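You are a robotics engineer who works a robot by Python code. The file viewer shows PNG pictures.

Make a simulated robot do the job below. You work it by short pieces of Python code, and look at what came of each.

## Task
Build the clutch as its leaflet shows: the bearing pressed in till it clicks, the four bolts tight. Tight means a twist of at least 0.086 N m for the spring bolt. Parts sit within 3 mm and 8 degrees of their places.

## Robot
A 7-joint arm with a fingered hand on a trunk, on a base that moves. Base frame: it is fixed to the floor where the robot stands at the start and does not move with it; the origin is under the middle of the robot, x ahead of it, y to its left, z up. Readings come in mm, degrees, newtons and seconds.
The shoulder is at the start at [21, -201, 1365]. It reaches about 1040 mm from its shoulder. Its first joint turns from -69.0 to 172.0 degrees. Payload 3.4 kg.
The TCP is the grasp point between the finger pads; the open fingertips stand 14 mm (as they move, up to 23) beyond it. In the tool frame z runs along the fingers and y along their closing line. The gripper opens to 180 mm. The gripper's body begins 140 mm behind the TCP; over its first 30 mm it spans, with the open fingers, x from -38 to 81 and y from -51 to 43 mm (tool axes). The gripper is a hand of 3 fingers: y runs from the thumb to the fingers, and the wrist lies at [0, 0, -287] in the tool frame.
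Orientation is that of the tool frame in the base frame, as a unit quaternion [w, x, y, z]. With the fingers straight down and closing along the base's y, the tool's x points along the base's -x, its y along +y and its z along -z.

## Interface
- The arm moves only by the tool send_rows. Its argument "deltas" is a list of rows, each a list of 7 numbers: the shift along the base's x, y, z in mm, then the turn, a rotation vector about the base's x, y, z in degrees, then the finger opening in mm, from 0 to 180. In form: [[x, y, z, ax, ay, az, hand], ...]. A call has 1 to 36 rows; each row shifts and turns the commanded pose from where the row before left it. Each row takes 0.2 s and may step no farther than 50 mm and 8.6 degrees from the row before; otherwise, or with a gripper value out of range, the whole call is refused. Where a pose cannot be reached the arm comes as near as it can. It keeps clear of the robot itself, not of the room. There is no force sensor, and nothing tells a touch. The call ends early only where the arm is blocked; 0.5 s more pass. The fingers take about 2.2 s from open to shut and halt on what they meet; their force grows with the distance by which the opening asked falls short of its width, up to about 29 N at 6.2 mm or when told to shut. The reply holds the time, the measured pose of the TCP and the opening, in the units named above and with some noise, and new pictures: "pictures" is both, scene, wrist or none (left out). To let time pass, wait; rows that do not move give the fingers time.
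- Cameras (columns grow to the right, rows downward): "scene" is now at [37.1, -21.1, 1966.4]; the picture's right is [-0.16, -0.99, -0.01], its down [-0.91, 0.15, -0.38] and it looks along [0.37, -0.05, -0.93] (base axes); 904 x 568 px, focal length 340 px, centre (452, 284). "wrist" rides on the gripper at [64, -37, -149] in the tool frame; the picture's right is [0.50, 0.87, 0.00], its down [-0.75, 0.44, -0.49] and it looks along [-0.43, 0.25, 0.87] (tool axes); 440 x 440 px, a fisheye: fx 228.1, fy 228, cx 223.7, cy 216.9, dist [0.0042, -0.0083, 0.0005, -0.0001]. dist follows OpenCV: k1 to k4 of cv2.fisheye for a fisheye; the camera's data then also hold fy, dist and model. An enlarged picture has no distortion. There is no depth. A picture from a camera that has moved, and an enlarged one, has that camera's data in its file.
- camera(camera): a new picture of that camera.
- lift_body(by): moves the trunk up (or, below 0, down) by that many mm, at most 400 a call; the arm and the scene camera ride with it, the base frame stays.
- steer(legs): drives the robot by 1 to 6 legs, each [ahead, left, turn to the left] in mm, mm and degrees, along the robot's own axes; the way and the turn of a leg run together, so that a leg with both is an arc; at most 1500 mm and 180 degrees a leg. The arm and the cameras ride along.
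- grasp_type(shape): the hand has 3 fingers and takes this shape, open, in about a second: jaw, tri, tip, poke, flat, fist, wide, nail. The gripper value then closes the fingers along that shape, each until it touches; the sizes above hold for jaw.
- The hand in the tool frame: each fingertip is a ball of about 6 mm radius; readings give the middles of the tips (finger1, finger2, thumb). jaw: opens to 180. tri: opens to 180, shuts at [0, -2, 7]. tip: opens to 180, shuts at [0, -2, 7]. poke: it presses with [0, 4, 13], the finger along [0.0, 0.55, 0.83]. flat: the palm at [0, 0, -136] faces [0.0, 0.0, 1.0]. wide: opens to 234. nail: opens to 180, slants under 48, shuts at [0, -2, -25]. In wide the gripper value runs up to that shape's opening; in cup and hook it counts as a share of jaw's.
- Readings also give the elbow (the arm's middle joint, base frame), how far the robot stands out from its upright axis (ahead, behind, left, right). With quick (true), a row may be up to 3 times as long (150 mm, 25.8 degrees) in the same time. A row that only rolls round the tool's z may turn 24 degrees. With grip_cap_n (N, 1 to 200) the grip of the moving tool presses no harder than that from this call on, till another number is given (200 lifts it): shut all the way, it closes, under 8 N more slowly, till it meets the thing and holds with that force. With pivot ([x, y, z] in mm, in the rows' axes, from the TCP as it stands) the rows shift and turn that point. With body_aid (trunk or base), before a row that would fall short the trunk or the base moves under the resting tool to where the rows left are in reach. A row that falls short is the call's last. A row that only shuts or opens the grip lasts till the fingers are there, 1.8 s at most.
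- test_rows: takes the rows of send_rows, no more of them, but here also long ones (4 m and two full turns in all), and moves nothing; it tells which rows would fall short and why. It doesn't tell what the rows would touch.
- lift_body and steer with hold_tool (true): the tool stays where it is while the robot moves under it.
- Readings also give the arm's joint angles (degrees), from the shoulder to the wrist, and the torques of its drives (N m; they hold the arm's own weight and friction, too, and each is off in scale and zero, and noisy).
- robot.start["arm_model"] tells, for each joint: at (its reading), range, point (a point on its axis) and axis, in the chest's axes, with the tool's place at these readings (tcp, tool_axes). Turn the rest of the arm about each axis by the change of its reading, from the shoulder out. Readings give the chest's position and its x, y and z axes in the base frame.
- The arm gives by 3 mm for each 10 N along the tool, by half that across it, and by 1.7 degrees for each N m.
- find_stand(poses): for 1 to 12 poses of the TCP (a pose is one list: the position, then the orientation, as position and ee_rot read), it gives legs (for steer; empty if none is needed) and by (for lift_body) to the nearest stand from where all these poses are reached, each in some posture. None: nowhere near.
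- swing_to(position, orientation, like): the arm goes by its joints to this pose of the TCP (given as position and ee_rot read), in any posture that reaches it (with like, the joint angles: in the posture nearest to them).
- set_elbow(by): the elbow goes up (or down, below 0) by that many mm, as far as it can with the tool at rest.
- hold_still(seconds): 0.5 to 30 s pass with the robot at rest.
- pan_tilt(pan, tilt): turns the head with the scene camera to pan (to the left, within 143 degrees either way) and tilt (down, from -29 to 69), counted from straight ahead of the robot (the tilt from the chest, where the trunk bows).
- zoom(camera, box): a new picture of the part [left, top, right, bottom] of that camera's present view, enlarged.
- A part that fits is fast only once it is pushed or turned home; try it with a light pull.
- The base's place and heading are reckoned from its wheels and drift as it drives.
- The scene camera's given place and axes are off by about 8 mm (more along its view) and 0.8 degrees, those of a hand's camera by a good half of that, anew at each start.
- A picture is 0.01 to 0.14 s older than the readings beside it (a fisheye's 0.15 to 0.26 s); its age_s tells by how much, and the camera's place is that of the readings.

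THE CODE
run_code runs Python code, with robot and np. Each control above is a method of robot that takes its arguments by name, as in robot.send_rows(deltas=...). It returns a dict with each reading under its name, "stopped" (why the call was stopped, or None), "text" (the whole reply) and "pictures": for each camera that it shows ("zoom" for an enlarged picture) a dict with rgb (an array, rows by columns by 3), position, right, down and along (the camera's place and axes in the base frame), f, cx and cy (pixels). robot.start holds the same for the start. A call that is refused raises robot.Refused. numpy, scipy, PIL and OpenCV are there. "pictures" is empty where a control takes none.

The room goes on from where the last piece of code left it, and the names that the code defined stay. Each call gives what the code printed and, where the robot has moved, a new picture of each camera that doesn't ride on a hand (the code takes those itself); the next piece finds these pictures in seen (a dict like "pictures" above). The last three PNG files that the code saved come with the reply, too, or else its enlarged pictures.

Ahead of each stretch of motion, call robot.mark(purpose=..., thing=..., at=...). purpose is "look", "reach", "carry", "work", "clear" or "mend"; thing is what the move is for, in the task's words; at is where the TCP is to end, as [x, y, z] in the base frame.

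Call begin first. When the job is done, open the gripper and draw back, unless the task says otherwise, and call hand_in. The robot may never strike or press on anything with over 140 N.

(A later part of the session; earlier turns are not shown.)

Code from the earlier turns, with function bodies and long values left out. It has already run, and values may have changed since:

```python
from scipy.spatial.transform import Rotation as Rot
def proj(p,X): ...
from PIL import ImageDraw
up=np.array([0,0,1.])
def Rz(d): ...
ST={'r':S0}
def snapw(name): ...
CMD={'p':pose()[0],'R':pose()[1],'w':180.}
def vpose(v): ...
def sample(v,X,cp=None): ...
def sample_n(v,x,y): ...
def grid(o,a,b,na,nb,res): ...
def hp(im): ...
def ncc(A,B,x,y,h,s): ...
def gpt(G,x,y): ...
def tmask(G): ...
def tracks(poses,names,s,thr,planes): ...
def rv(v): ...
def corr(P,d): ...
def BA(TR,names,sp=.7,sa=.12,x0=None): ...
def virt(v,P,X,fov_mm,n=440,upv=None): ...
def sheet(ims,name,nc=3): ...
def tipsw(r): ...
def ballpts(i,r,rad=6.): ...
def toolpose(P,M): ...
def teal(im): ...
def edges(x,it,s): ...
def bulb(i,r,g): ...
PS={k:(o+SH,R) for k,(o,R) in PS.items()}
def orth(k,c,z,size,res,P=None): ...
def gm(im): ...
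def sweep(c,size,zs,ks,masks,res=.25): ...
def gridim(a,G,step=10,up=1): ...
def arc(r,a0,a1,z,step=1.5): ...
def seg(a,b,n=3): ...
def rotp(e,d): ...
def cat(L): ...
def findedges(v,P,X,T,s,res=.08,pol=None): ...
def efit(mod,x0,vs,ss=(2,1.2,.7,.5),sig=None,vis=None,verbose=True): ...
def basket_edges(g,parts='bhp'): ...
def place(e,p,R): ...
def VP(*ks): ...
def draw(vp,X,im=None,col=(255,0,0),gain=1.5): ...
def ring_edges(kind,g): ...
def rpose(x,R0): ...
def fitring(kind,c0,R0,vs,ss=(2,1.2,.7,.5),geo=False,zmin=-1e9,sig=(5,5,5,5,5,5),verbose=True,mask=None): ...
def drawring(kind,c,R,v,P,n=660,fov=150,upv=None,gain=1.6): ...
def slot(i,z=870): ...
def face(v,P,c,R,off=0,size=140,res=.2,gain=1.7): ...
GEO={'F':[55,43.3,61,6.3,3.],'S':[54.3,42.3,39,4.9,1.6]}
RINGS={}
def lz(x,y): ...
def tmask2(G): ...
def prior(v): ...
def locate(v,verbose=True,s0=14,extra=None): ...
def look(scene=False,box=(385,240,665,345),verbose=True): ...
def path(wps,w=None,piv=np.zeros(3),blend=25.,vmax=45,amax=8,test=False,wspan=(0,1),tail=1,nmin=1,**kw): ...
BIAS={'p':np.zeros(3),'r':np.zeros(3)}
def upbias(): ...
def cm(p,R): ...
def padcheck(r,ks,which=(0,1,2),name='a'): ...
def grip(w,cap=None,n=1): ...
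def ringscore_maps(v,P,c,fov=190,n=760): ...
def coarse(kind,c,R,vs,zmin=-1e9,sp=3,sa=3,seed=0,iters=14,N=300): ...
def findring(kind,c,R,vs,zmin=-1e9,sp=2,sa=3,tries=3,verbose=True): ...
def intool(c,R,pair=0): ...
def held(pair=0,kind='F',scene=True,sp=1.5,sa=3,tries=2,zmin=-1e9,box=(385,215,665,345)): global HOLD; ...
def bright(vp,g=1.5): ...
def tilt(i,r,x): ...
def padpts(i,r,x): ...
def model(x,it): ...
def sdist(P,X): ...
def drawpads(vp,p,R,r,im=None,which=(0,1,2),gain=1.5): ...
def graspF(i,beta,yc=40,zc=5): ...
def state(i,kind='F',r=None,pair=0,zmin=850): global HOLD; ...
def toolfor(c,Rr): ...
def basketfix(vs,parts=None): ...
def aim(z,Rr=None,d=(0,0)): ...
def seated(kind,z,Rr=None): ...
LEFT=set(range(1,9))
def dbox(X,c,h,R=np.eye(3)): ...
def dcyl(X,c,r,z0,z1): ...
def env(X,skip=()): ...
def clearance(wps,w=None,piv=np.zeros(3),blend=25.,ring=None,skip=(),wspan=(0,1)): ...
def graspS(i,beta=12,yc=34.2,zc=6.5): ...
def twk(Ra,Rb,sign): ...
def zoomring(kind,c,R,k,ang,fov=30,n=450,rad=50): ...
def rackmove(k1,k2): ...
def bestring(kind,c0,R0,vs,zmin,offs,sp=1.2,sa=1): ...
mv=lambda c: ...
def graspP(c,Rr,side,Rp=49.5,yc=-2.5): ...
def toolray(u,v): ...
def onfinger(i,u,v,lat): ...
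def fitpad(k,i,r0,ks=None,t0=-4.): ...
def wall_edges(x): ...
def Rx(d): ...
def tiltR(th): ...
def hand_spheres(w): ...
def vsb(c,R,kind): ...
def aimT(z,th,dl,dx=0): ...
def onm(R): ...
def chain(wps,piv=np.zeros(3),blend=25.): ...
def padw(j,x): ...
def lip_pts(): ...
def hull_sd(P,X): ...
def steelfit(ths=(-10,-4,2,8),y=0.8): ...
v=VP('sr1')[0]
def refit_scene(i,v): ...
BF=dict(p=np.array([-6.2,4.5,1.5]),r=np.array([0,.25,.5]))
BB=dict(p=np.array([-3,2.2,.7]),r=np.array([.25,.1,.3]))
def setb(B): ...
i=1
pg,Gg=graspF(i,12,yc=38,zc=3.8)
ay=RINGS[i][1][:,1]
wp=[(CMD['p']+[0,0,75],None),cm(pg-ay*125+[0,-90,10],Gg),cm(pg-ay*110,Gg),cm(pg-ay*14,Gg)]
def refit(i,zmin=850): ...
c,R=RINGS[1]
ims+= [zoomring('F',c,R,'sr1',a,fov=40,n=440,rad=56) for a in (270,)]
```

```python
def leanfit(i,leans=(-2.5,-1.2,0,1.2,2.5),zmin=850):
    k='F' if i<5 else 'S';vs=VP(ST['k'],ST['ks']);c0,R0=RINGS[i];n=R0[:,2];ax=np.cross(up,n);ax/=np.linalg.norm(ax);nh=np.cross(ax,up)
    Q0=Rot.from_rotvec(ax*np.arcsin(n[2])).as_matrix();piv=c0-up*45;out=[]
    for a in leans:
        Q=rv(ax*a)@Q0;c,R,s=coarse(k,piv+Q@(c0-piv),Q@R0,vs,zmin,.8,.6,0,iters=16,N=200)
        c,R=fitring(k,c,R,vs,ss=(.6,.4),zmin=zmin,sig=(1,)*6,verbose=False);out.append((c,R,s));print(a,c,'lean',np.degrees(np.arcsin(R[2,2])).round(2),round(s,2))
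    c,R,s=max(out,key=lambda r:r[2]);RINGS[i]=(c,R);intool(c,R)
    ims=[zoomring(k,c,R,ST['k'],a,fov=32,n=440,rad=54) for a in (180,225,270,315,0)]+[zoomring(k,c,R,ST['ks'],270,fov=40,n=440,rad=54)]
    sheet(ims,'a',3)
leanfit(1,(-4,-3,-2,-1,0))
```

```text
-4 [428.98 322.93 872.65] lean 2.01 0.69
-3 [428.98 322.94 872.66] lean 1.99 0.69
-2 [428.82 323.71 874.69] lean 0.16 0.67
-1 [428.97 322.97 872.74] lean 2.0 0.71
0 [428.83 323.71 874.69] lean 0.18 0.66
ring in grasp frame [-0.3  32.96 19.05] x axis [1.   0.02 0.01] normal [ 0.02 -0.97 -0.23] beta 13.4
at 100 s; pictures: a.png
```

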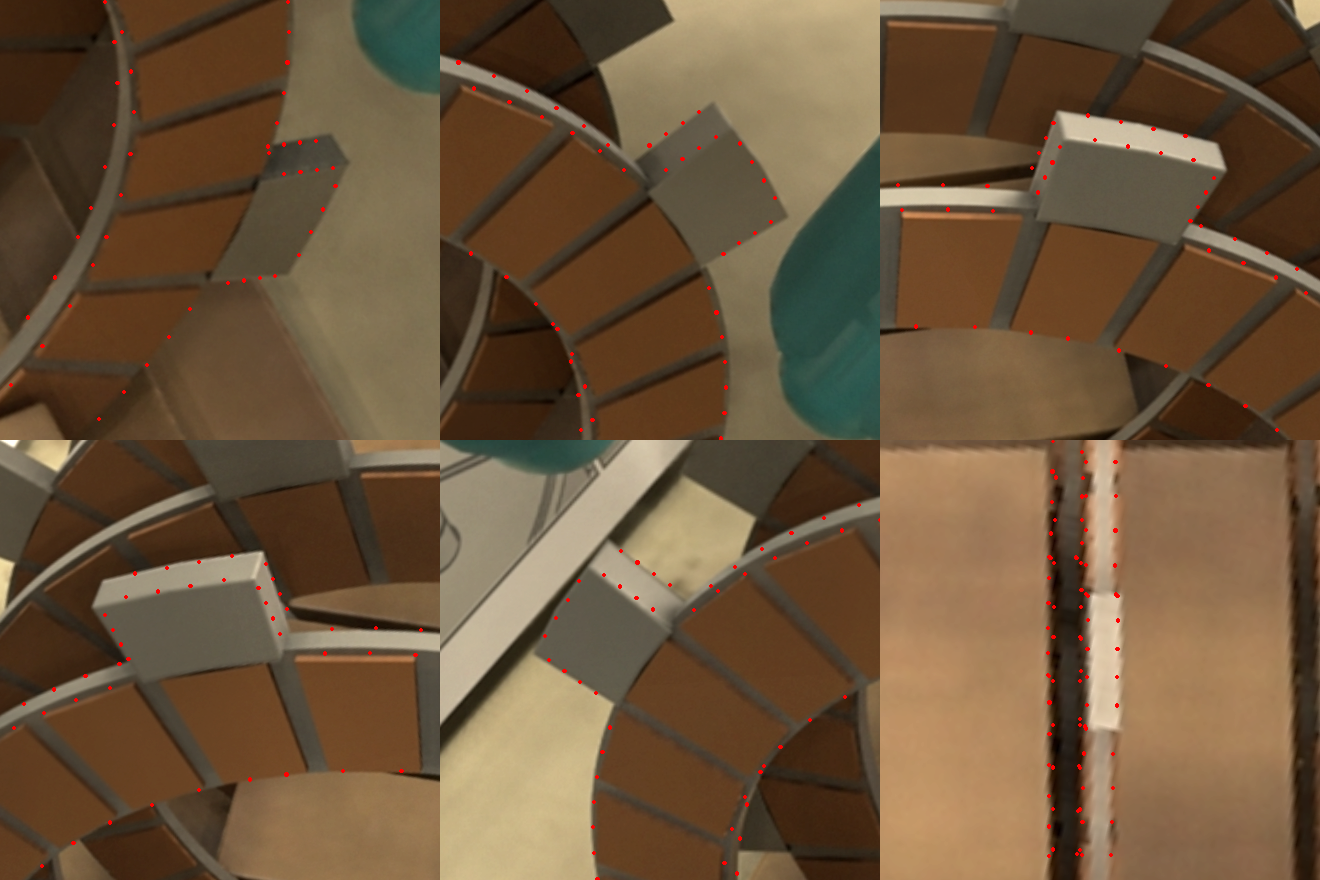

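```python
pg,Gg=graspF(1,12,yc=38,zc=3.8)
robot.mark(purpose='reach',thing='friction plate',at=[float(x) for x in pg])
path([cm(pg,Gg)],160,vmax=12,tail=2)
look(True);upbias();intool(*RINGS[1])
def chk(i):
    k='F' if i<5 else 'S';vs=VP(ST['k'],ST['ks']);c,R=fitring(k,*RINGS[i],vs,ss=(.7,.5,.4),zmin=850,sig=(1,)*6);h=intool(c,R)
    sheet([drawring(k,c,R,*vs[0],fov=180),drawring(k,c,R,*vs[1],fov=180,upv=up)],'a',2);return h
HOLD=chk(1)
```

```text
t 100.4 pos [430.4, 360.7, 868.9] q [0.075, 0.977, 0.024, 0.198] w 161.4 stopped None
  joints [97.0, 7.8, -102.6, 110.9, -111.3, 91.2, 12.3] tq [20.67, 0.99, 9.64, 0.84, 0.44, 0.01, -0.09] tips [[75.2, 43.2, 8.0], [-75.5, 43.3, 8.4], [0.2, -85.9, 8.0]]
  err [-1.8   1.17  1.45] [0.1  0.19 0.15]
locate wrist [62, 6] med 0.04 d [-2.8   2.57 -2.46 -0.08  0.25 -0.32]
w56 tool [426.35 362.01 871.63] minus cmd [-5.84  2.48  4.18] [-0.23  0.22  0.54]
locate scene [75, 15] med 0.06 d [ 4.1   0.72  0.07  0.03 -0.24  0.02]
ring in grasp frame [-0.49 38.76  5.47] x axis [ 1. -0. -0.] normal [-0.   -0.98 -0.21] beta 12.3
fit [428.95 322.89 872.78  -0.02   0.03   0.07] [(210, 0.13), (216, 0.18)] of 464
ring in grasp frame [-0.5  38.84  5.44] x axis [ 1. -0.  0.] normal [-0.   -0.98 -0.21] beta 12.3
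at 100 s; pictures: scene, a.png
```

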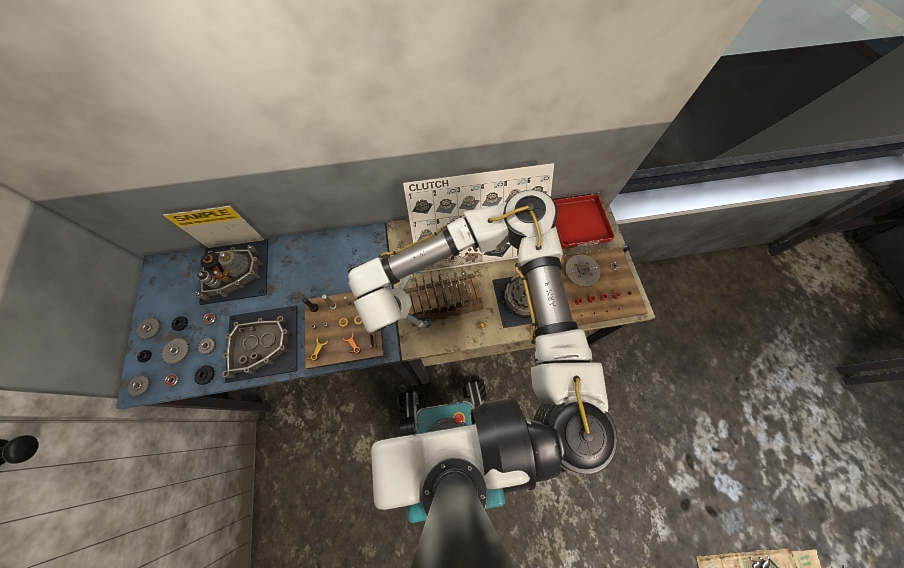

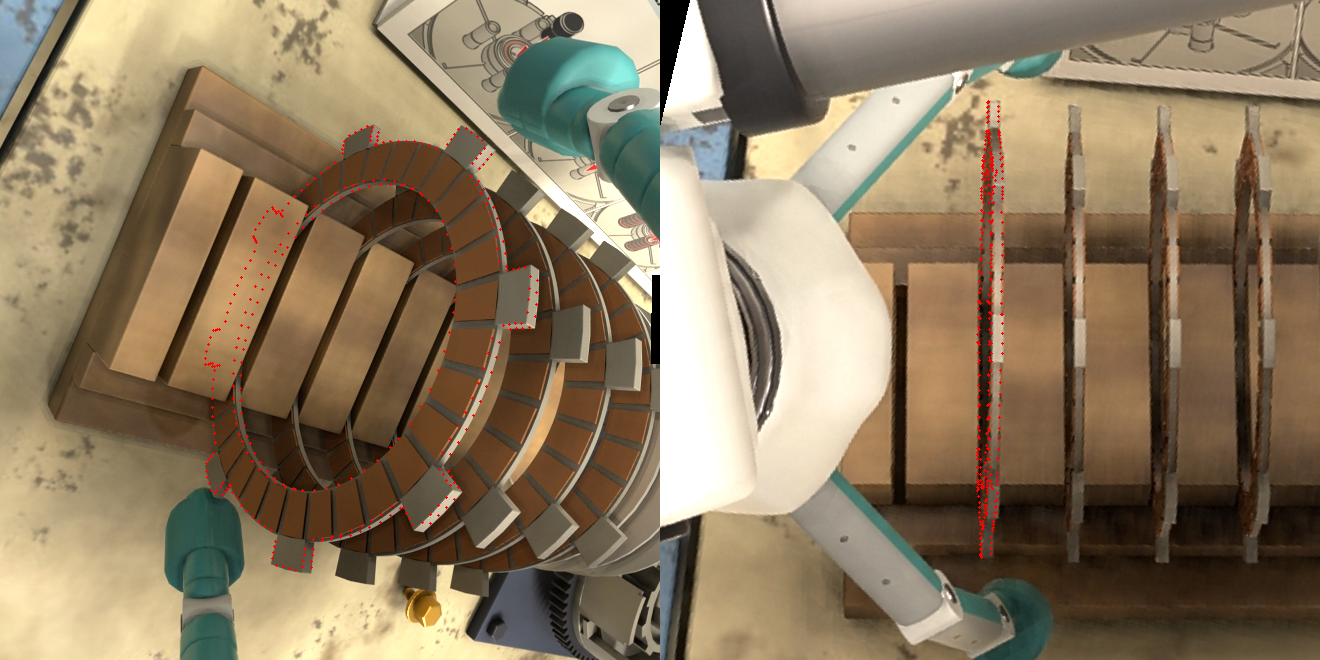

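```python
d=ST['R']@(HOLD[0]-[0,38,3.8])
path([(CMD['p']+d,None)],160,tail=1)
look(False);intool(*RINGS[1])
```

```text
t 101.2 pos [430.7, 361.0, 867.2] q [0.075, 0.977, 0.025, 0.198] w 161.4 stopped None
  joints [96.9, 8.0, -102.8, 111.1, -111.6, 91.0, 12.3] tq [20.54, 1.09, 9.46, 0.99, 0.41, 0.0, -0.04] tips [[75.2, 43.2, 8.0], [-75.5, 43.3, 8.4], [0.2, -85.9, 8.0]]
  err [-1.7   2.57  1.29] [0.08 0.2  0.26]
locate wrist [61, 5] med 0.04 d [-3.63  1.41 -1.07  0.08  0.12 -0.36]
w57 tool [427.64 361.76 868.47] minus cmd [-4.76  3.34  2.57] [0.09 0.11 0.68]
ring in grasp frame [-0.44 39.01  1.82] x axis [ 1. -0.  0.] normal [-0.   -0.98 -0.21] beta 12.0
at 101 s; pictures: scene, 1651_zoom.png, 1652_zoom.png, 1653_zoom.png
```

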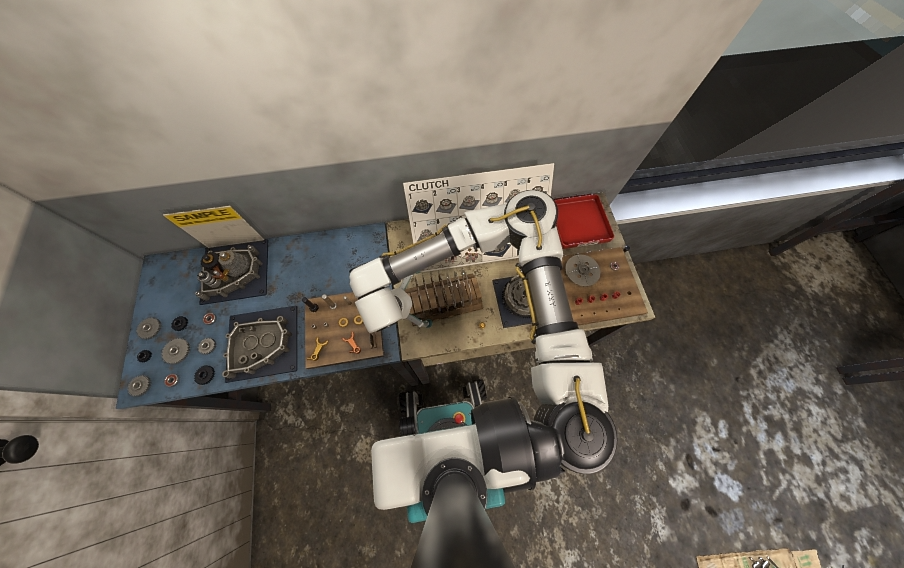

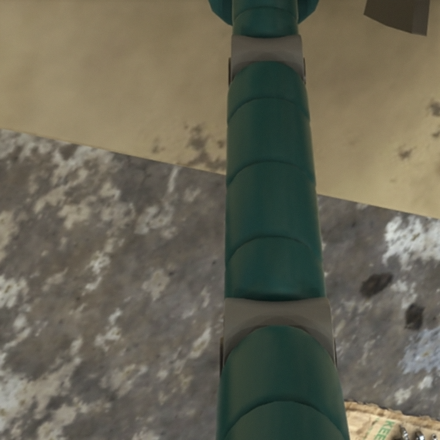

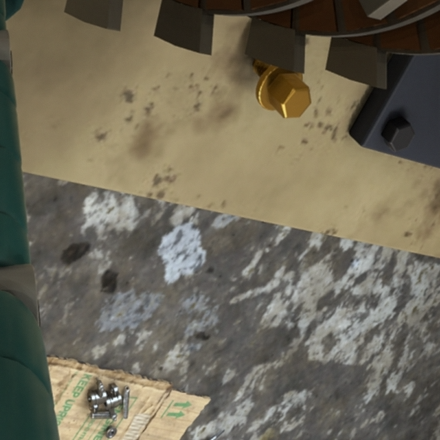

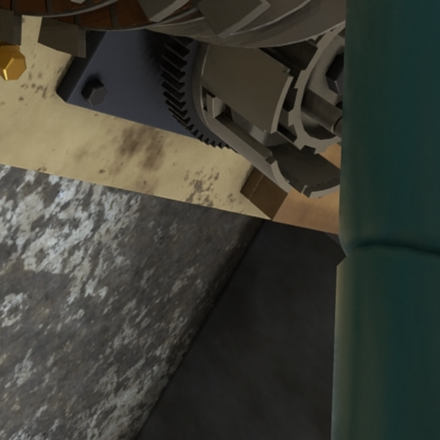

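```python
h=intool(*RINGS[1]);d=ST['R']@(h[0]-[0,38.2,4.0])
path([(CMD['p']+d,None)],160,tail=3)
look(True);upbias();HOLD=chk(1)
```

```text
ring in grasp frame [-0.44 39.01  1.82] x axis [ 1. -0.  0.] normal [-0.   -0.98 -0.21] beta 12.0
t 102.0 pos [429.0, 358.6, 870.1] q [0.075, 0.977, 0.025, 0.198] w 161.4 stopped None
  joints [97.1, 8.1, -102.6, 111.5, -111.4, 91.2, 12.4] tq [21.39, 0.75, 9.8, 0.71, 0.53, 0.14, -0.07] tips [[75.2, 43.2, 8.0], [-75.5, 43.3, 8.4], [0.2, -85.9, 8.0]]
  err [-2.16  0.72  2.25] [0.08 0.2  0.26]
locate wrist [60, 6] med 0.04 d [-3.18  0.29 -0.92  0.15  0.04 -0.44]
w58 tool [426.44 360.5  869.82] minus cmd [-4.73  2.62  1.97] [0.1  0.11 0.66]
locate scene [77, 17] med 0.03 d [ 0.13  0.17  0.06 -0.   -0.03 -0.  ]
fit [428.93 323.04 873.11  -0.26  -0.05   0.02] [(220, 0.13), (203, 0.19)] of 464
ring in grasp frame [ 0.38 37.56  2.99] x axis [ 1. -0.  0.] normal [-0.   -0.98 -0.2 ] beta 11.7
at 102 s; pictures: scene, a.png
```

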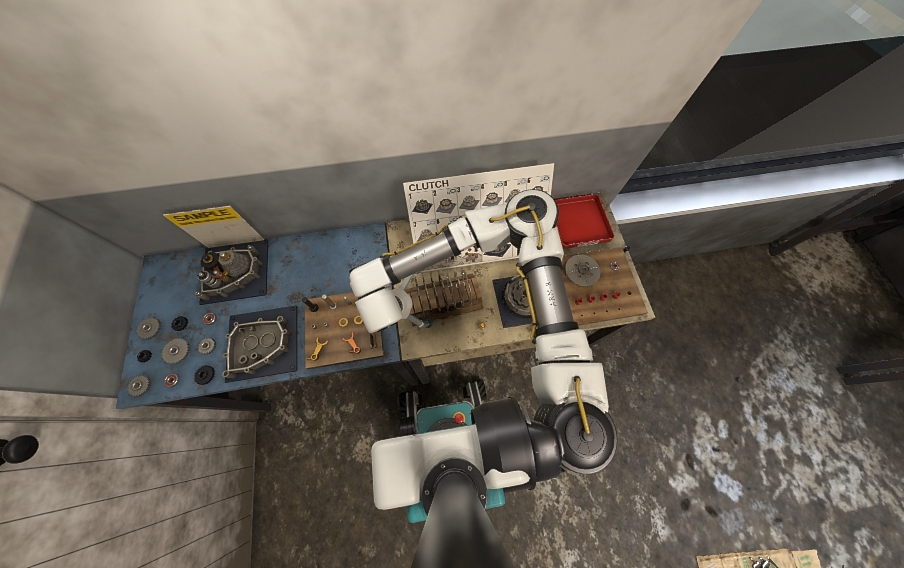

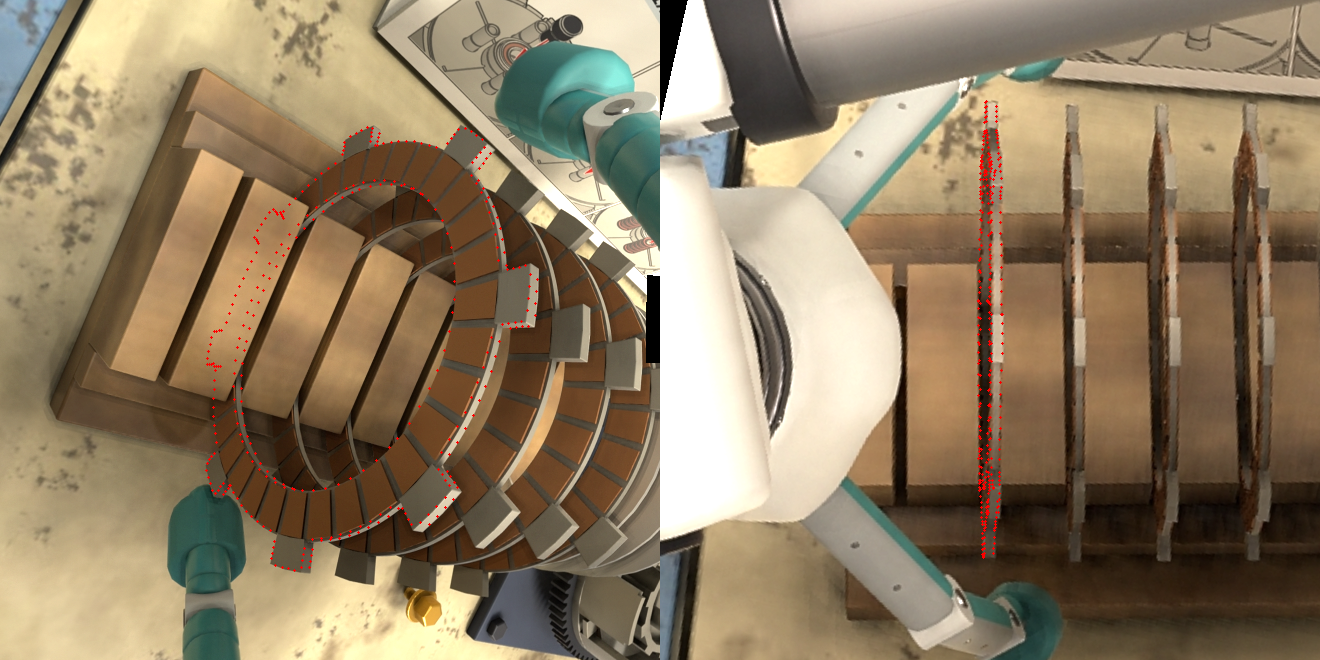

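```python
robot.mark(purpose='reach',thing='friction plate',at=[float(x) for x in ST['p']])
r=grip(134,20,2)
look(True);HOLD=chk(1);print(ST['r']['fingertips'])
```

```text
t 103.6 pos [428.7, 358.9, 870.0] q [0.075, 0.977, 0.025, 0.198] w 135.4 stopped None
  joints [97.1, 8.0, -102.6, 111.4, -111.4, 91.2, 12.5] tq [20.91, 0.67, 9.58, 0.85, 0.49, 0.09, -0.04] tips [[63.6, 37.6, 6.9], [-64.1, 37.1, 6.6], [0.7, -73.2, 8.3]]
  err [-2.46  1.02  2.15] [0.08 0.2  0.26]
locate wrist [60, 7] med 0.04 d [-3.05  0.34 -1.14  0.14  0.03 -0.44]
w59 tool [426.14 360.76 869.88] minus cmd [-5.02  2.88  2.03] [0.1  0.12 0.67]
locate scene [79, 17] med 0.04 d [-0.02  0.22  0.07  0.   -0.02 -0.01]
fit [428.74 322.87 872.78  -0.14  -0.22  -0.35] [(68, 0.17), (29, 0.08)] of 464
ring in grasp frame [ 0.29 37.94  3.44] x axis [ 1.   -0.01 -0.01] normal [-0.01 -0.98 -0.2 ] beta 11.8
[[63.6, 37.6, 6.9], [-64.1, 37.1, 6.6], [0.7, -73.2, 8.3]]
at 104 s; pictures: scene, a.png
```

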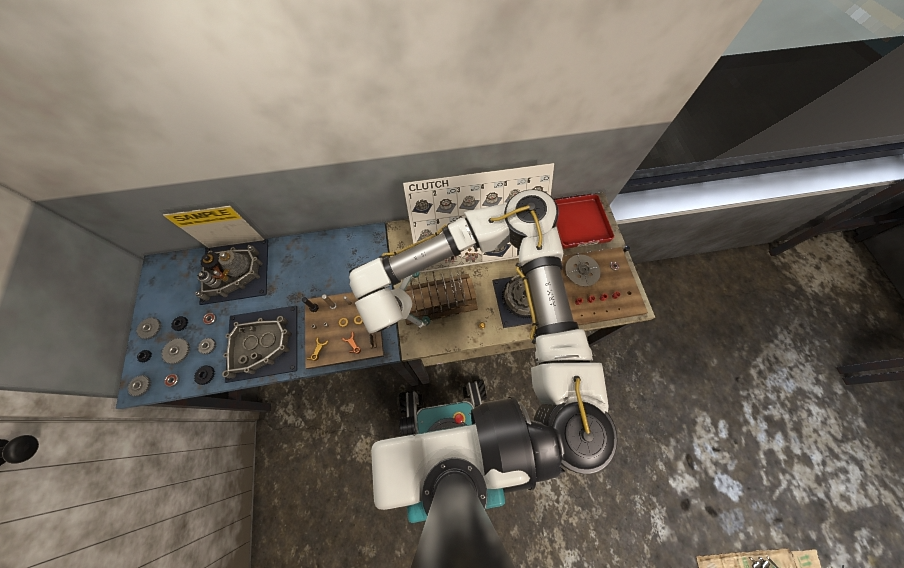

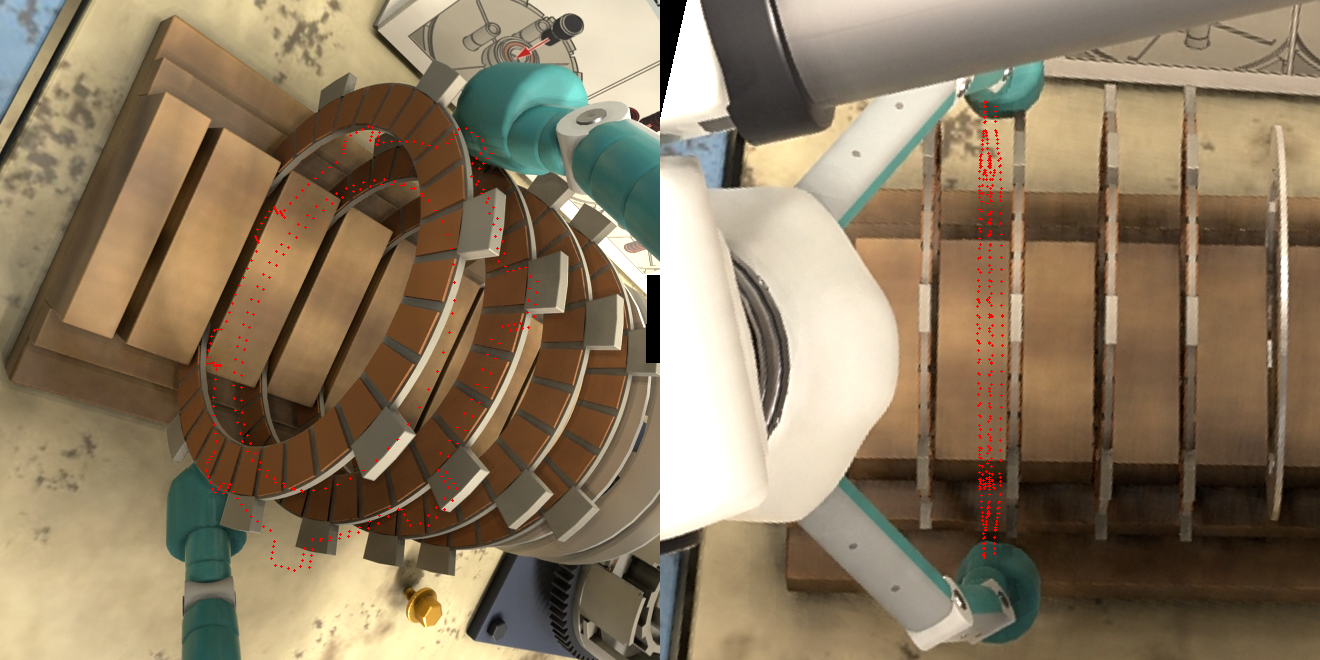

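```python
vs=VP(ST['k'],ST['ks'])
c0,R0=RINGS[1];n=R0[:,2].copy();n[2]=0;ex=np.cross(n,up)
rs=[]
for o in ((7,17),(5,16),(9,18)):
    c,R,s=coarse('F',c0+ex*o[0]+n*o[1],Rz(-.5)@R0,vs,850,2,1.5,0,iters=22);c,R=fitring('F',c,R,vs,ss=(.7,.5,.4),zmin=850,sig=(1,)*6,verbose=False);rs.append((c,R,s));print(c,R[:,2],s)
c,R,s=max(rs,key=lambda r:r[2]);intool(c,R)
dyaw=np.degrees(np.arctan2(R[1,2],R[0,2])-np.arctan2(R0[1,2],R0[0,2]));print('dyaw',dyaw,c-c0)
OLD=dict(enumerate(RINGS)) if isinstance(RINGS,list) else dict(RINGS)
for i in range(2,8):
    ci,Ri=OLD[i];RINGS[i]=(np.r_[(c+Rz(dyaw)@(ci-c0))[:2],ci[2]],Rz(dyaw)@Ri)
RINGS[1]=(c,R)
ims=[]
for v in vs:
    vp=virt(*v,RINGS[3][0],260,660,up);im=bright(vp,1.4);d=ImageDraw.Draw(im)
    for i in LEFT:
        k='F' if i<5 else 'S';E=ring_edges(k,GEO[k]);X=E[0]@RINGS[i][1].T+RINGS[i][0];X=X[X[:,2]>870]
        for u,v_ in proj(vp,X): d.point([u,v_],fill=(255,0,0))
    ims.append(im)
sheet(ims,'a',2)
```

```text
[435.24 339.93 872.69] [-0.08  1.    0.01] 0.6250177828471803
[435.24 339.94 872.69] [-0.08  1.    0.01] 0.6238016026103951
[435.23 339.93 872.68] [-0.08  1.    0.01] 0.6247405458694009
ring in grasp frame [ 7.67 21.25  3.8 ] x axis [1.   0.01 0.  ] normal [ 0.01 -0.98 -0.17] beta 9.8
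dyaw -1.625049798070573 [ 6.27 16.96 -0.05]
at 104 s; pictures: a.png
```

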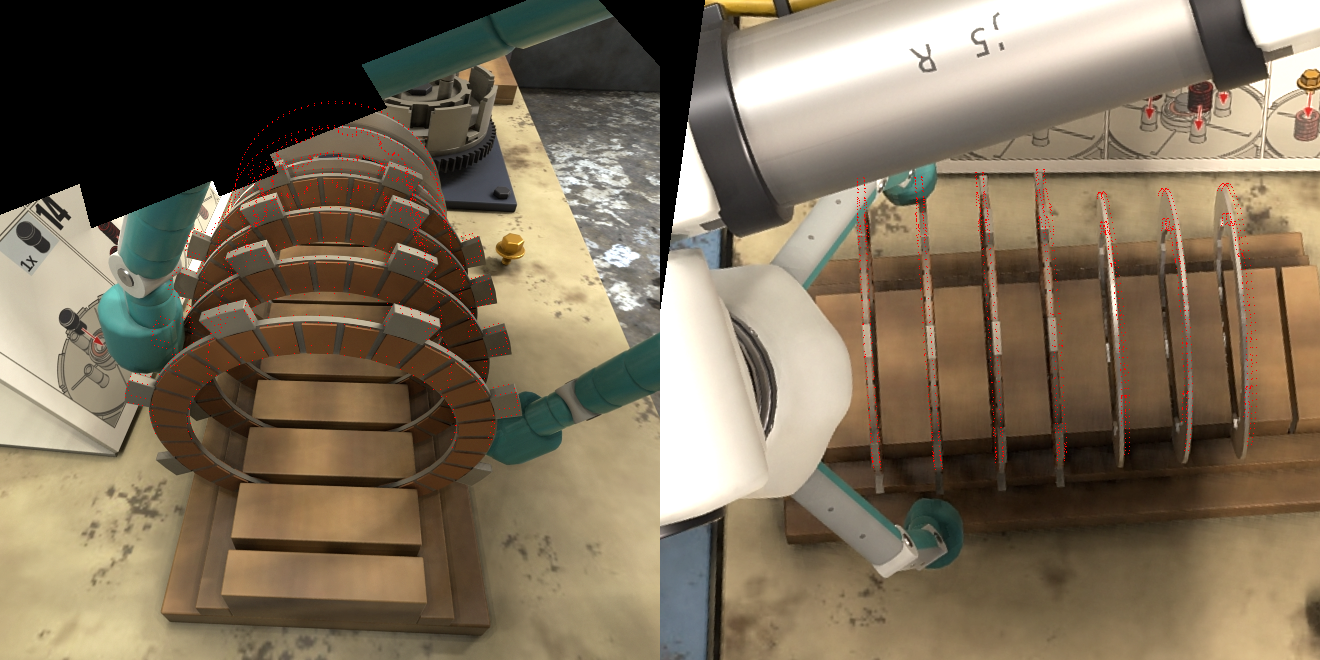

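```python
c1,R1=RINGS[1];n=R1[:,2].copy();n[2]=0;n/=np.linalg.norm(n)
for i in range(2,8):
    k='F' if i<5 else 'S';c0,R0=RINGS[i];c0=np.r_[(c1-n*24*(i-1))[:2],872.7 if i<5 else 867.2]
    if i<4: c,R=bestring(k,c0,R0,vs,868,[(0,0,0),(0,0,1.),(0,0,-1.)],sp=.8,sa=.8)
    else: c,R=fitring(k,c0,R0,vs[1:],ss=(1.5,1,.6),zmin=855,sig=(2,2,.15,.7,.3,.3),verbose=False)
    RINGS[i]=(c,R);print(i,c,R[:,2],c-c0)
RC=(RINGS[4][0][:2]).copy();print('RC',RC,RC-np.array([441.2,265.1]))
tips=ST['p']+np.array(ST['r']['fingertips'])@ST['R'].T
for i in (1,2): print(i,(tips-RINGS[i][0])@RINGS[i][1])
pg,Gg,ay=graspP(*RINGS[1],+1,Rp=49.2);print(pg,Gg)
wp=[(CMD['p']-ay*58+n*3,None),cm(pg-ay*36,Gg),cm(pg-ay*22,Gg)]
for ws in ((.45,.85),(.5,.9),(.55,.92)): clearance(wp,22,blend=15,wspan=ws)
```

```text
[-1.82 -1.46  0.52] [ 1.02  0.59 -0.43] 0.65
    [-1.77 -1.46  0.54] [ 1.05  0.59 -0.47] 0.65
    [-1.8  -1.47  0.55] [ 1.06  0.6  -0.44] 0.64
2 [434.95 316.38 873.38] [-0.08  1.    0.  ] [-2.23  0.37  0.68]
    [-1.87 -1.47 -0.27] [-0.52  0.12  0.41] 0.66
    [-1.91 -1.43 -0.26] [-0.52  0.12  0.42] 0.66
    [-1.81 -1.48 -0.27] [-0.53  0.12  0.36] 0.66
3 [436.91 291.63 873.37] [-0.08  1.   -0.01] [-2.21 -0.45  0.67]
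4 [441.88 268.91 872.7 ] [-0.08  1.    0.01] [0.82 0.74 0.  ]
5 [443.51 244.75 867.2 ] [-0.09  1.   -0.01] [0.51 0.51 0.  ]
6 [442.83 220.09 867.19] [-0.08  1.    0.  ] [-2.11 -0.24 -0.01]
7 [446.48 196.85 867.2 ] [-0.08  1.    0.03] [-0.4   0.45 -0.  ]
RC [441.88 268.91] [0.68 3.81]
1 [[ 56.13   0.17 -15.95]
 [-71.57   0.21 -16.98]
 [ -8.07  20.46  92.23]]
2 [[ 57.85   1.8    7.44]
 [-69.85   1.7    6.54]
 [ -6.27  21.69 115.74]]
[414.02 335.44 924.6 ] [[ 0.92  0.08  0.38]
 [ 0.07 -1.    0.04]
 [ 0.38 -0.01 -0.92]]
clearance [((-0.4, 0.0, 0), 'plate2'), ((6.3, 0.25, 0), 'plate1'), ((18.4, 0.0, 14), 'rackbase'), ((19.2, 0.0, 14), 'rack'), ((24.3, 0.0, 0), 'plate3')]
clearance [((-0.4, 0.0, 0), 'plate2'), ((6.3, 0.25, 0), 'plate1'), ((18.4, 0.0, 14), 'rackbase'), ((19.2, 0.0, 14), 'rack'), ((24.3, 0.0, 0), 'plate3')]
clearance [((-0.4, 0.0, 0), 'plate2'), ((6.3, 0.25, 0), 'plate1'), ((18.4, 0.0, 14), 'rackbase'), ((19.2, 0.0, 14), 'rack'), ((24.3, 0.0, 0), 'plate3')]
at 104 s; pictures: none, as the robot has not moved
```

```python
robot.mark(purpose='mend',thing='friction plate',at=[float(x) for x in pg-ay*22])
path(wp,22,blend=15,wspan=(.5,.9),vmax=25,tail=4)
look(True);upbias();print(BIAS)
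leanfit(1,(-1.5,0,1.5))
```

```text
t 106.3 pos [408.8, 333.6, 944.8] q [-0.009, 0.98, 0.033, 0.197] w 20.6 stopped None
  joints [101.4, 20.7, -93.9, 124.1, -106.8, 88.7, 10.5] tq [19.62, 0.63, 9.28, 0.01, 0.46, -0.05, -0.02] tips [[12.8, 7.4, 5.9], [-12.3, 6.5, 5.4], [0.3, -15.0, 6.5]]
  err [-1.56  1.56  1.85] [ 0.09 -0.13 -0.06]
locate wrist [67, 38] med 0.04 d [-2.49  0.99 -0.33  0.12  0.19 -0.38]
w60 tool [406.4  335.13 944.81] minus cmd [-3.97  3.09  1.85] [ 0.16 -0.07  0.41]
locate scene [119, 21] med 0.02 d [ 0.24  0.25  0.02  0.   -0.03 -0.01]
{'p': array([-3.97,  3.09,  1.85]), 'r': array([ 0.16, -0.07,  0.41])}
-1.5 [435.21 340.04 873.08] lean -0.15 0.27
0 [435.22 340.03 873.  ] lean -0.14 0.27
1.5 [435.08 340.16 873.28] lean 0.09 0.26
ring in grasp frame [-0.82 -2.28 77.41] x axis [ 1.   -0.01  0.  ] normal [-0.01 -1.    0.01] beta 0.3
at 106 s; pictures: scene, a.png
```

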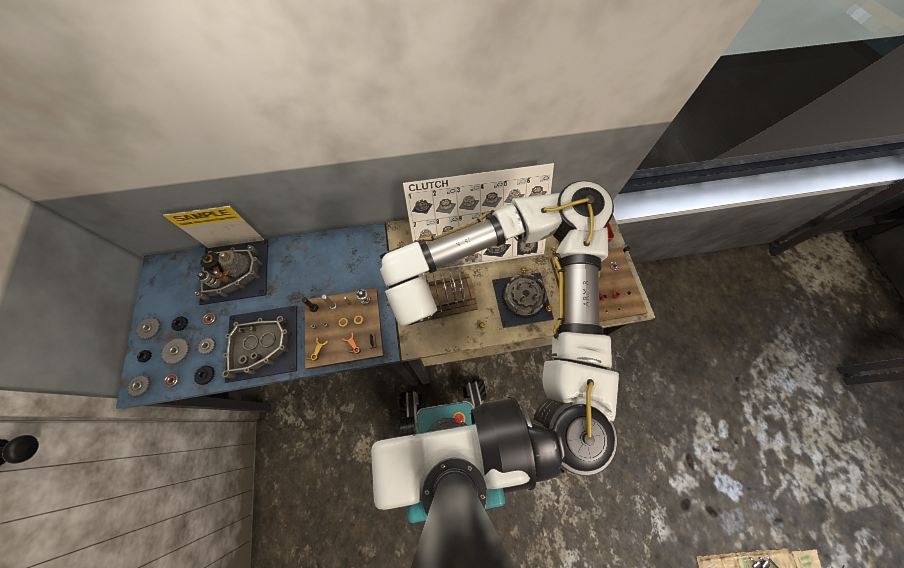

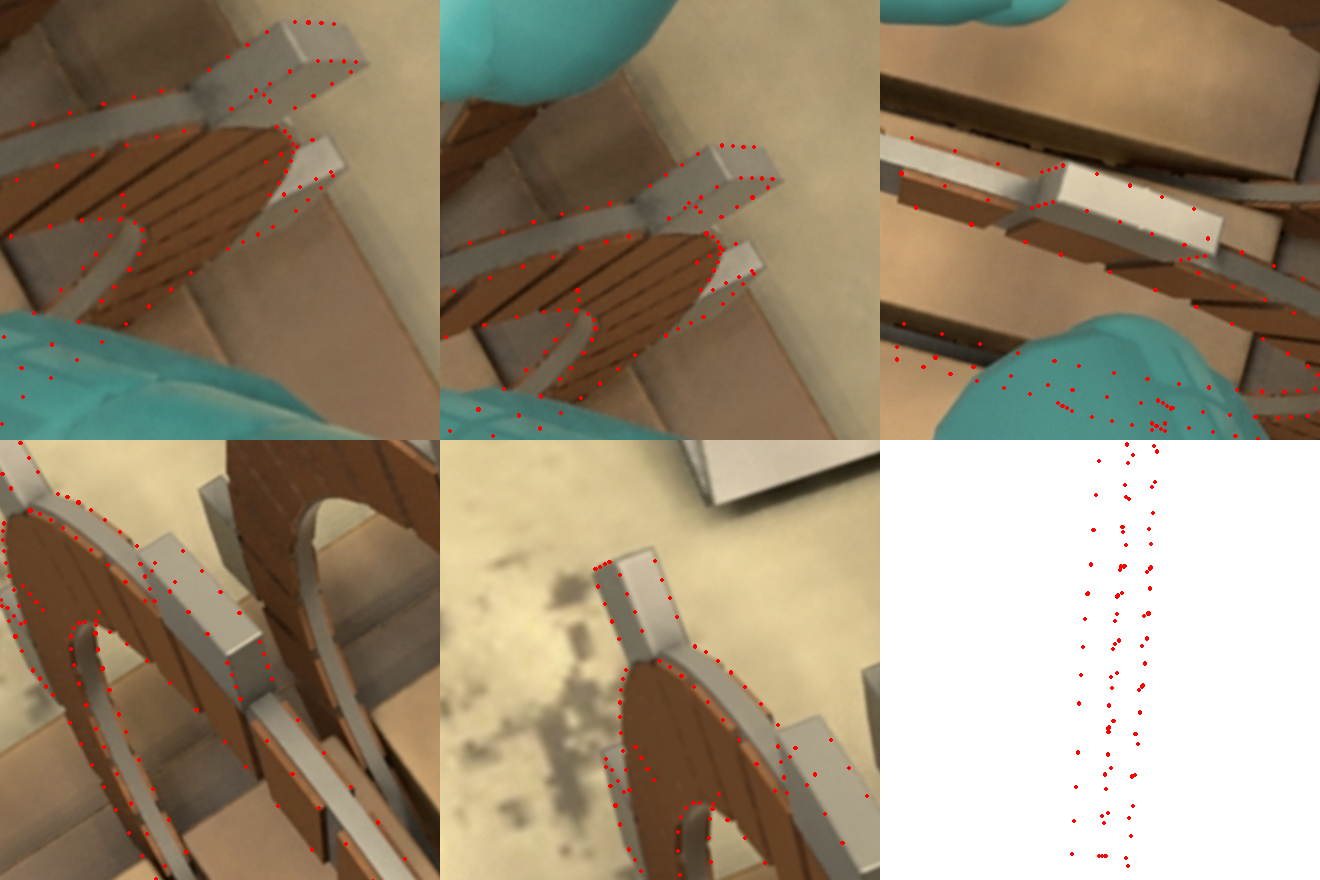

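```python
pg,Gg,ay=graspP(*RINGS[1],+1,Rp=50.5)
robot.mark(purpose='reach',thing='friction plate',at=[float(x) for x in pg])
path([cm(pg,Gg)],22,vmax=14,tail=1)
r=grip(0,22)
look(True);upbias();HOLD=intool(*RINGS[1])
c,R=held(kind='F',scene=False,sp=.8,sa=1,zmin=850)
print(c-RINGS[1][0],np.degrees(Rot.from_matrix(RINGS[1][1].T@R).as_rotvec()))
```

```text
t 107.2 pos [415.8, 334.5, 927.5] q [-0.007, 0.98, 0.039, 0.195] w 21.2 stopped None
  joints [99.8, 20.6, -95.6, 123.0, -108.9, 87.6, 9.3] tq [19.55, 0.91, 9.28, -0.14, 0.39, -0.14, -0.08] tips [[15.1, 9.3, 8.5], [-14.5, 8.5, 7.8], [0.0, -17.4, 8.0]]
  err [-1.62  1.7   3.15] [ 0.22 -0.05  0.28]
t 108.5 pos [416.0, 334.5, 927.2] q [-0.007, 0.98, 0.039, 0.195] w 2.8 stopped None
  joints [99.8, 20.6, -95.6, 123.0, -109.0, 87.5, 9.3] tq [19.75, 0.47, 9.43, 0.31, 0.42, -0.05, -0.05] tips [[2.5, 4.3, 6.8], [-4.7, 3.6, 5.9], [0.0, -5.9, 5.6]]
  err [-1.42  1.7   2.85] [ 0.22 -0.05  0.28]
locate wrist [63, 27] med 0.05 d [-1.95  1.25 -0.27  0.14 -0.03 -0.44]
w61 tool [413.5  335.33 926.53] minus cmd [-3.92  2.53  2.18] [ 0.24 -0.06  0.63]
locate scene [116, 17] med 0.03 d [ 0.23  0.27  0.03  0.   -0.03 -0.01]
ring in grasp frame [-0.12 -2.9  57.81] x axis [ 1.  0. -0.] normal [ 0. -1.  0.] beta 0.2
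locate wrist [62, 27] med 0.05 d [-1.95  1.26 -0.27  0.15 -0.03 -0.44]
w62 tool [413.5  335.33 926.53] minus cmd [-3.92  2.53  2.19] [ 0.24 -0.07  0.63]
scores [0.59, 0.59]
fit [433.46 339.5  873.5   -0.12   0.04   0.62] [(185, 0.13)] of 464
ring in grasp frame [-1.61 -2.51 56.75] x axis [1.   0.02 0.02] normal [ 0.02 -1.   -0.01] beta 0.7
[-1.75 -0.54  0.41] [0.9  0.78 1.15]
at 109 s; pictures: scene, a.png
```

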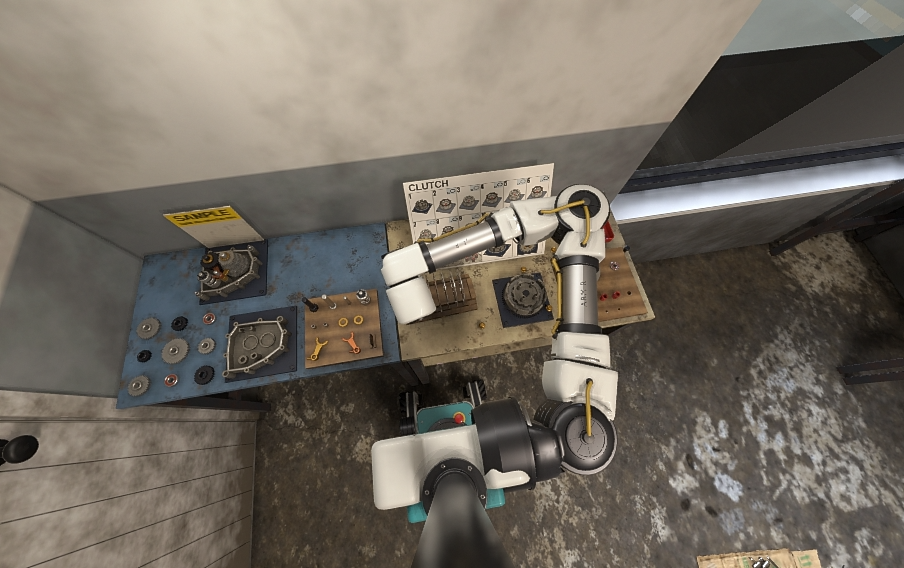

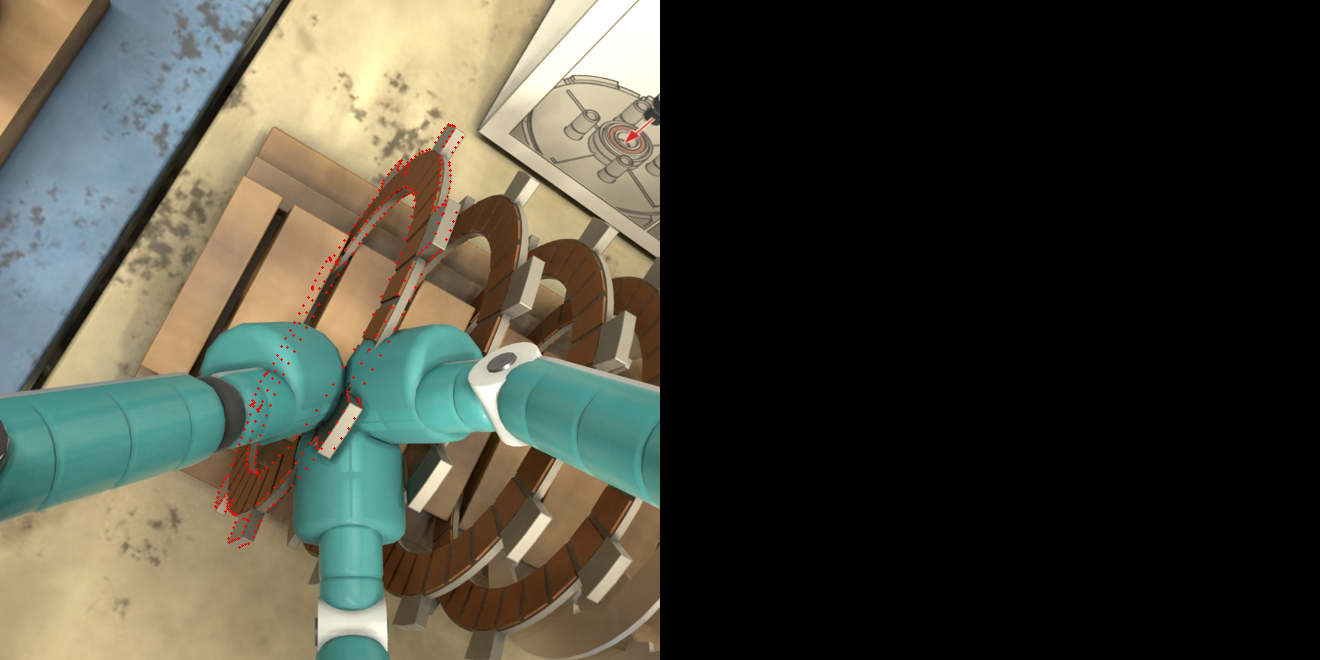

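```python
def carry_plan(i,z=893,th=16,dl=1.5,lift=140):
    c=ST['p']+ST['R']@HOLD[0];Rr=ST['R']@HOLD[1]
    if i in LEFT: LEFT.remove(i)
    n=Rr[:,2]*np.sign(Rr[1,2]);u=up-n*n[2];u/=np.linalg.norm(u)
    w1=(CMD['p']+u*lift,None)
    setb(BB);w3=aimT(z+62,th,dl);w4=aimT(z,th,dl)
    return [w1,w3,w4]
wp=carry_plan(1)
clearance(wp,0,piv=HOLD[0],blend=35,ring=(*HOLD,61.9),skip=('rack','rackbase'))
path(wp,0,piv=HOLD[0],blend=35,test=True)
```

```text
clearance [((3.3, 0.0, 17), 'plate2'), ((3.7, 0.43, 57), 'plate4'), ((4.9, 0.38, 57), 'plate3'), ((6.6, 1.0, 56), 'basket'), ((8.6, 0.0, 58), 'table'), ((14.8, 0.55, 56), 'plate6'), ((15.3, 1.0, 14), 'posts'), ((15.8, 0.5, 56), 'plate5')]
16 every row is in reach
fingertips at the last pose, as now bent (base frame): [[405.0, -42.0, 901.0], [398.0, -43.0, 902.0], [402.0, -41.0, 910.0]]
at 109 s; pictures: scene
```

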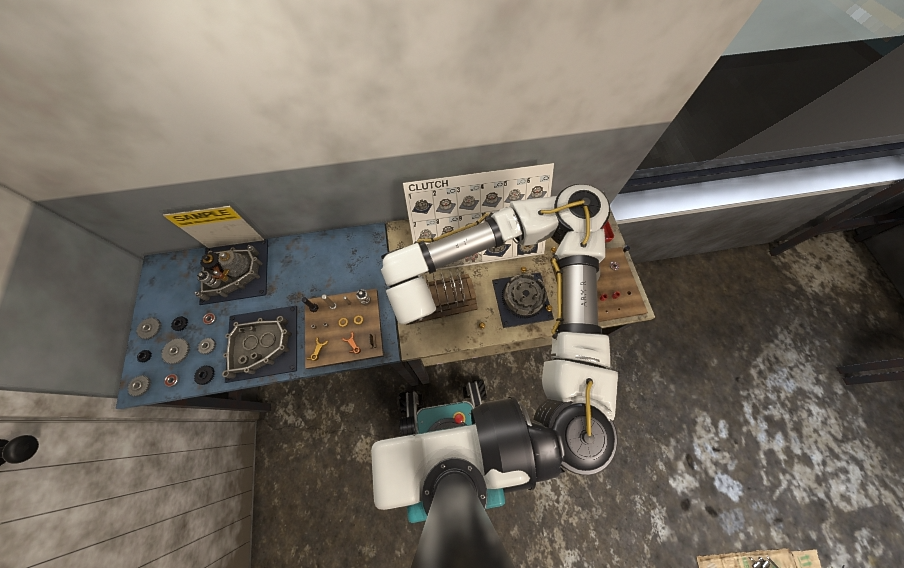

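```python
def carry_plan(i,z=893,th=16,dl=1.5,lift=160,over=85):
    Rr=ST['R']@HOLD[1]
    if i in LEFT: LEFT.remove(i)
    n=Rr[:,2]*np.sign(Rr[1,2]);u=up-n*n[2];u/=np.linalg.norm(u)
    setb(BB);return [(CMD['p']+u*lift,None),aimT(z+over,th,dl),aimT(z,th,dl)]
wp=carry_plan(1)
clearance(wp,0,piv=HOLD[0],blend=35,ring=(*HOLD,61.9),skip=('rack','rackbase'))
robot.mark(purpose='carry',thing='friction plate',at=[float(x) for x in aimT(869,16,1)[0]])
path(wp,0,piv=HOLD[0],blend=35,tail=3)
c,R=held(kind='F',sp=1.2,sa=2);upbias();vsb(c,R,'F');print(BIAS)
```

```text
clearance [((3.3, 0.0, 17), 'plate2'), ((6.6, 1.0, 56), 'basket'), ((8.6, 0.0, 58), 'table'), ((15.3, 1.0, 14), 'posts'), ((24.2, 0.0, 20), 'plate3'), ((24.3, 0.45, 57), 'plate4')]
t 112.5 pos [403.2, -50.6, 905.9] q [-0.597, 0.802, 0.01, 0.009] w 2.9 stopped None
  joints [62.4, 84.7, -100.4, 81.8, -11.8, 81.6, -131.9] tq [10.57, 12.05, 8.88, 0.68, 0.77, 0.38, -0.02] tips [[0.8, 4.3, 5.8], [-4.7, 3.6, 5.9], [0.6, -4.8, 5.5]]
  err [-1.82 -1.52 -0.36] [ 0.3  -0.18  0.16]
locate wrist [42, 23] med 0.05 d [ 1.02 -0.35  0.76 -0.16 -0.29 -0.21]
w63 tool [403.16 -50.25 907.05] minus cmd [-1.86 -1.17  0.79] [ 0.46 -0.05  0.54]
locate scene [111, 129] med 0.03 d [-0.    0.12  0.01 -0.   -0.02 -0.02]
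scores [0.62, 0.62]
fit [400.16   3.97 891.63   0.05   0.05   0.02] [(244, 0.12), (293, 0.16)] of 464
ring in grasp frame [-2.73 -0.71 56.38] x axis [1.   0.05 0.04] normal [ 0.05 -1.    0.  ] beta 0.1
vs basket [ -0.22  -2.7  891.63] yaw 1.15 tilt x,y [-16.62   1.49]
{'p': array([-1.86, -1.17,  0.79]), 'r': array([ 0.46, -0.05,  0.54])}
at 113 s; pictures: scene, a.png
```

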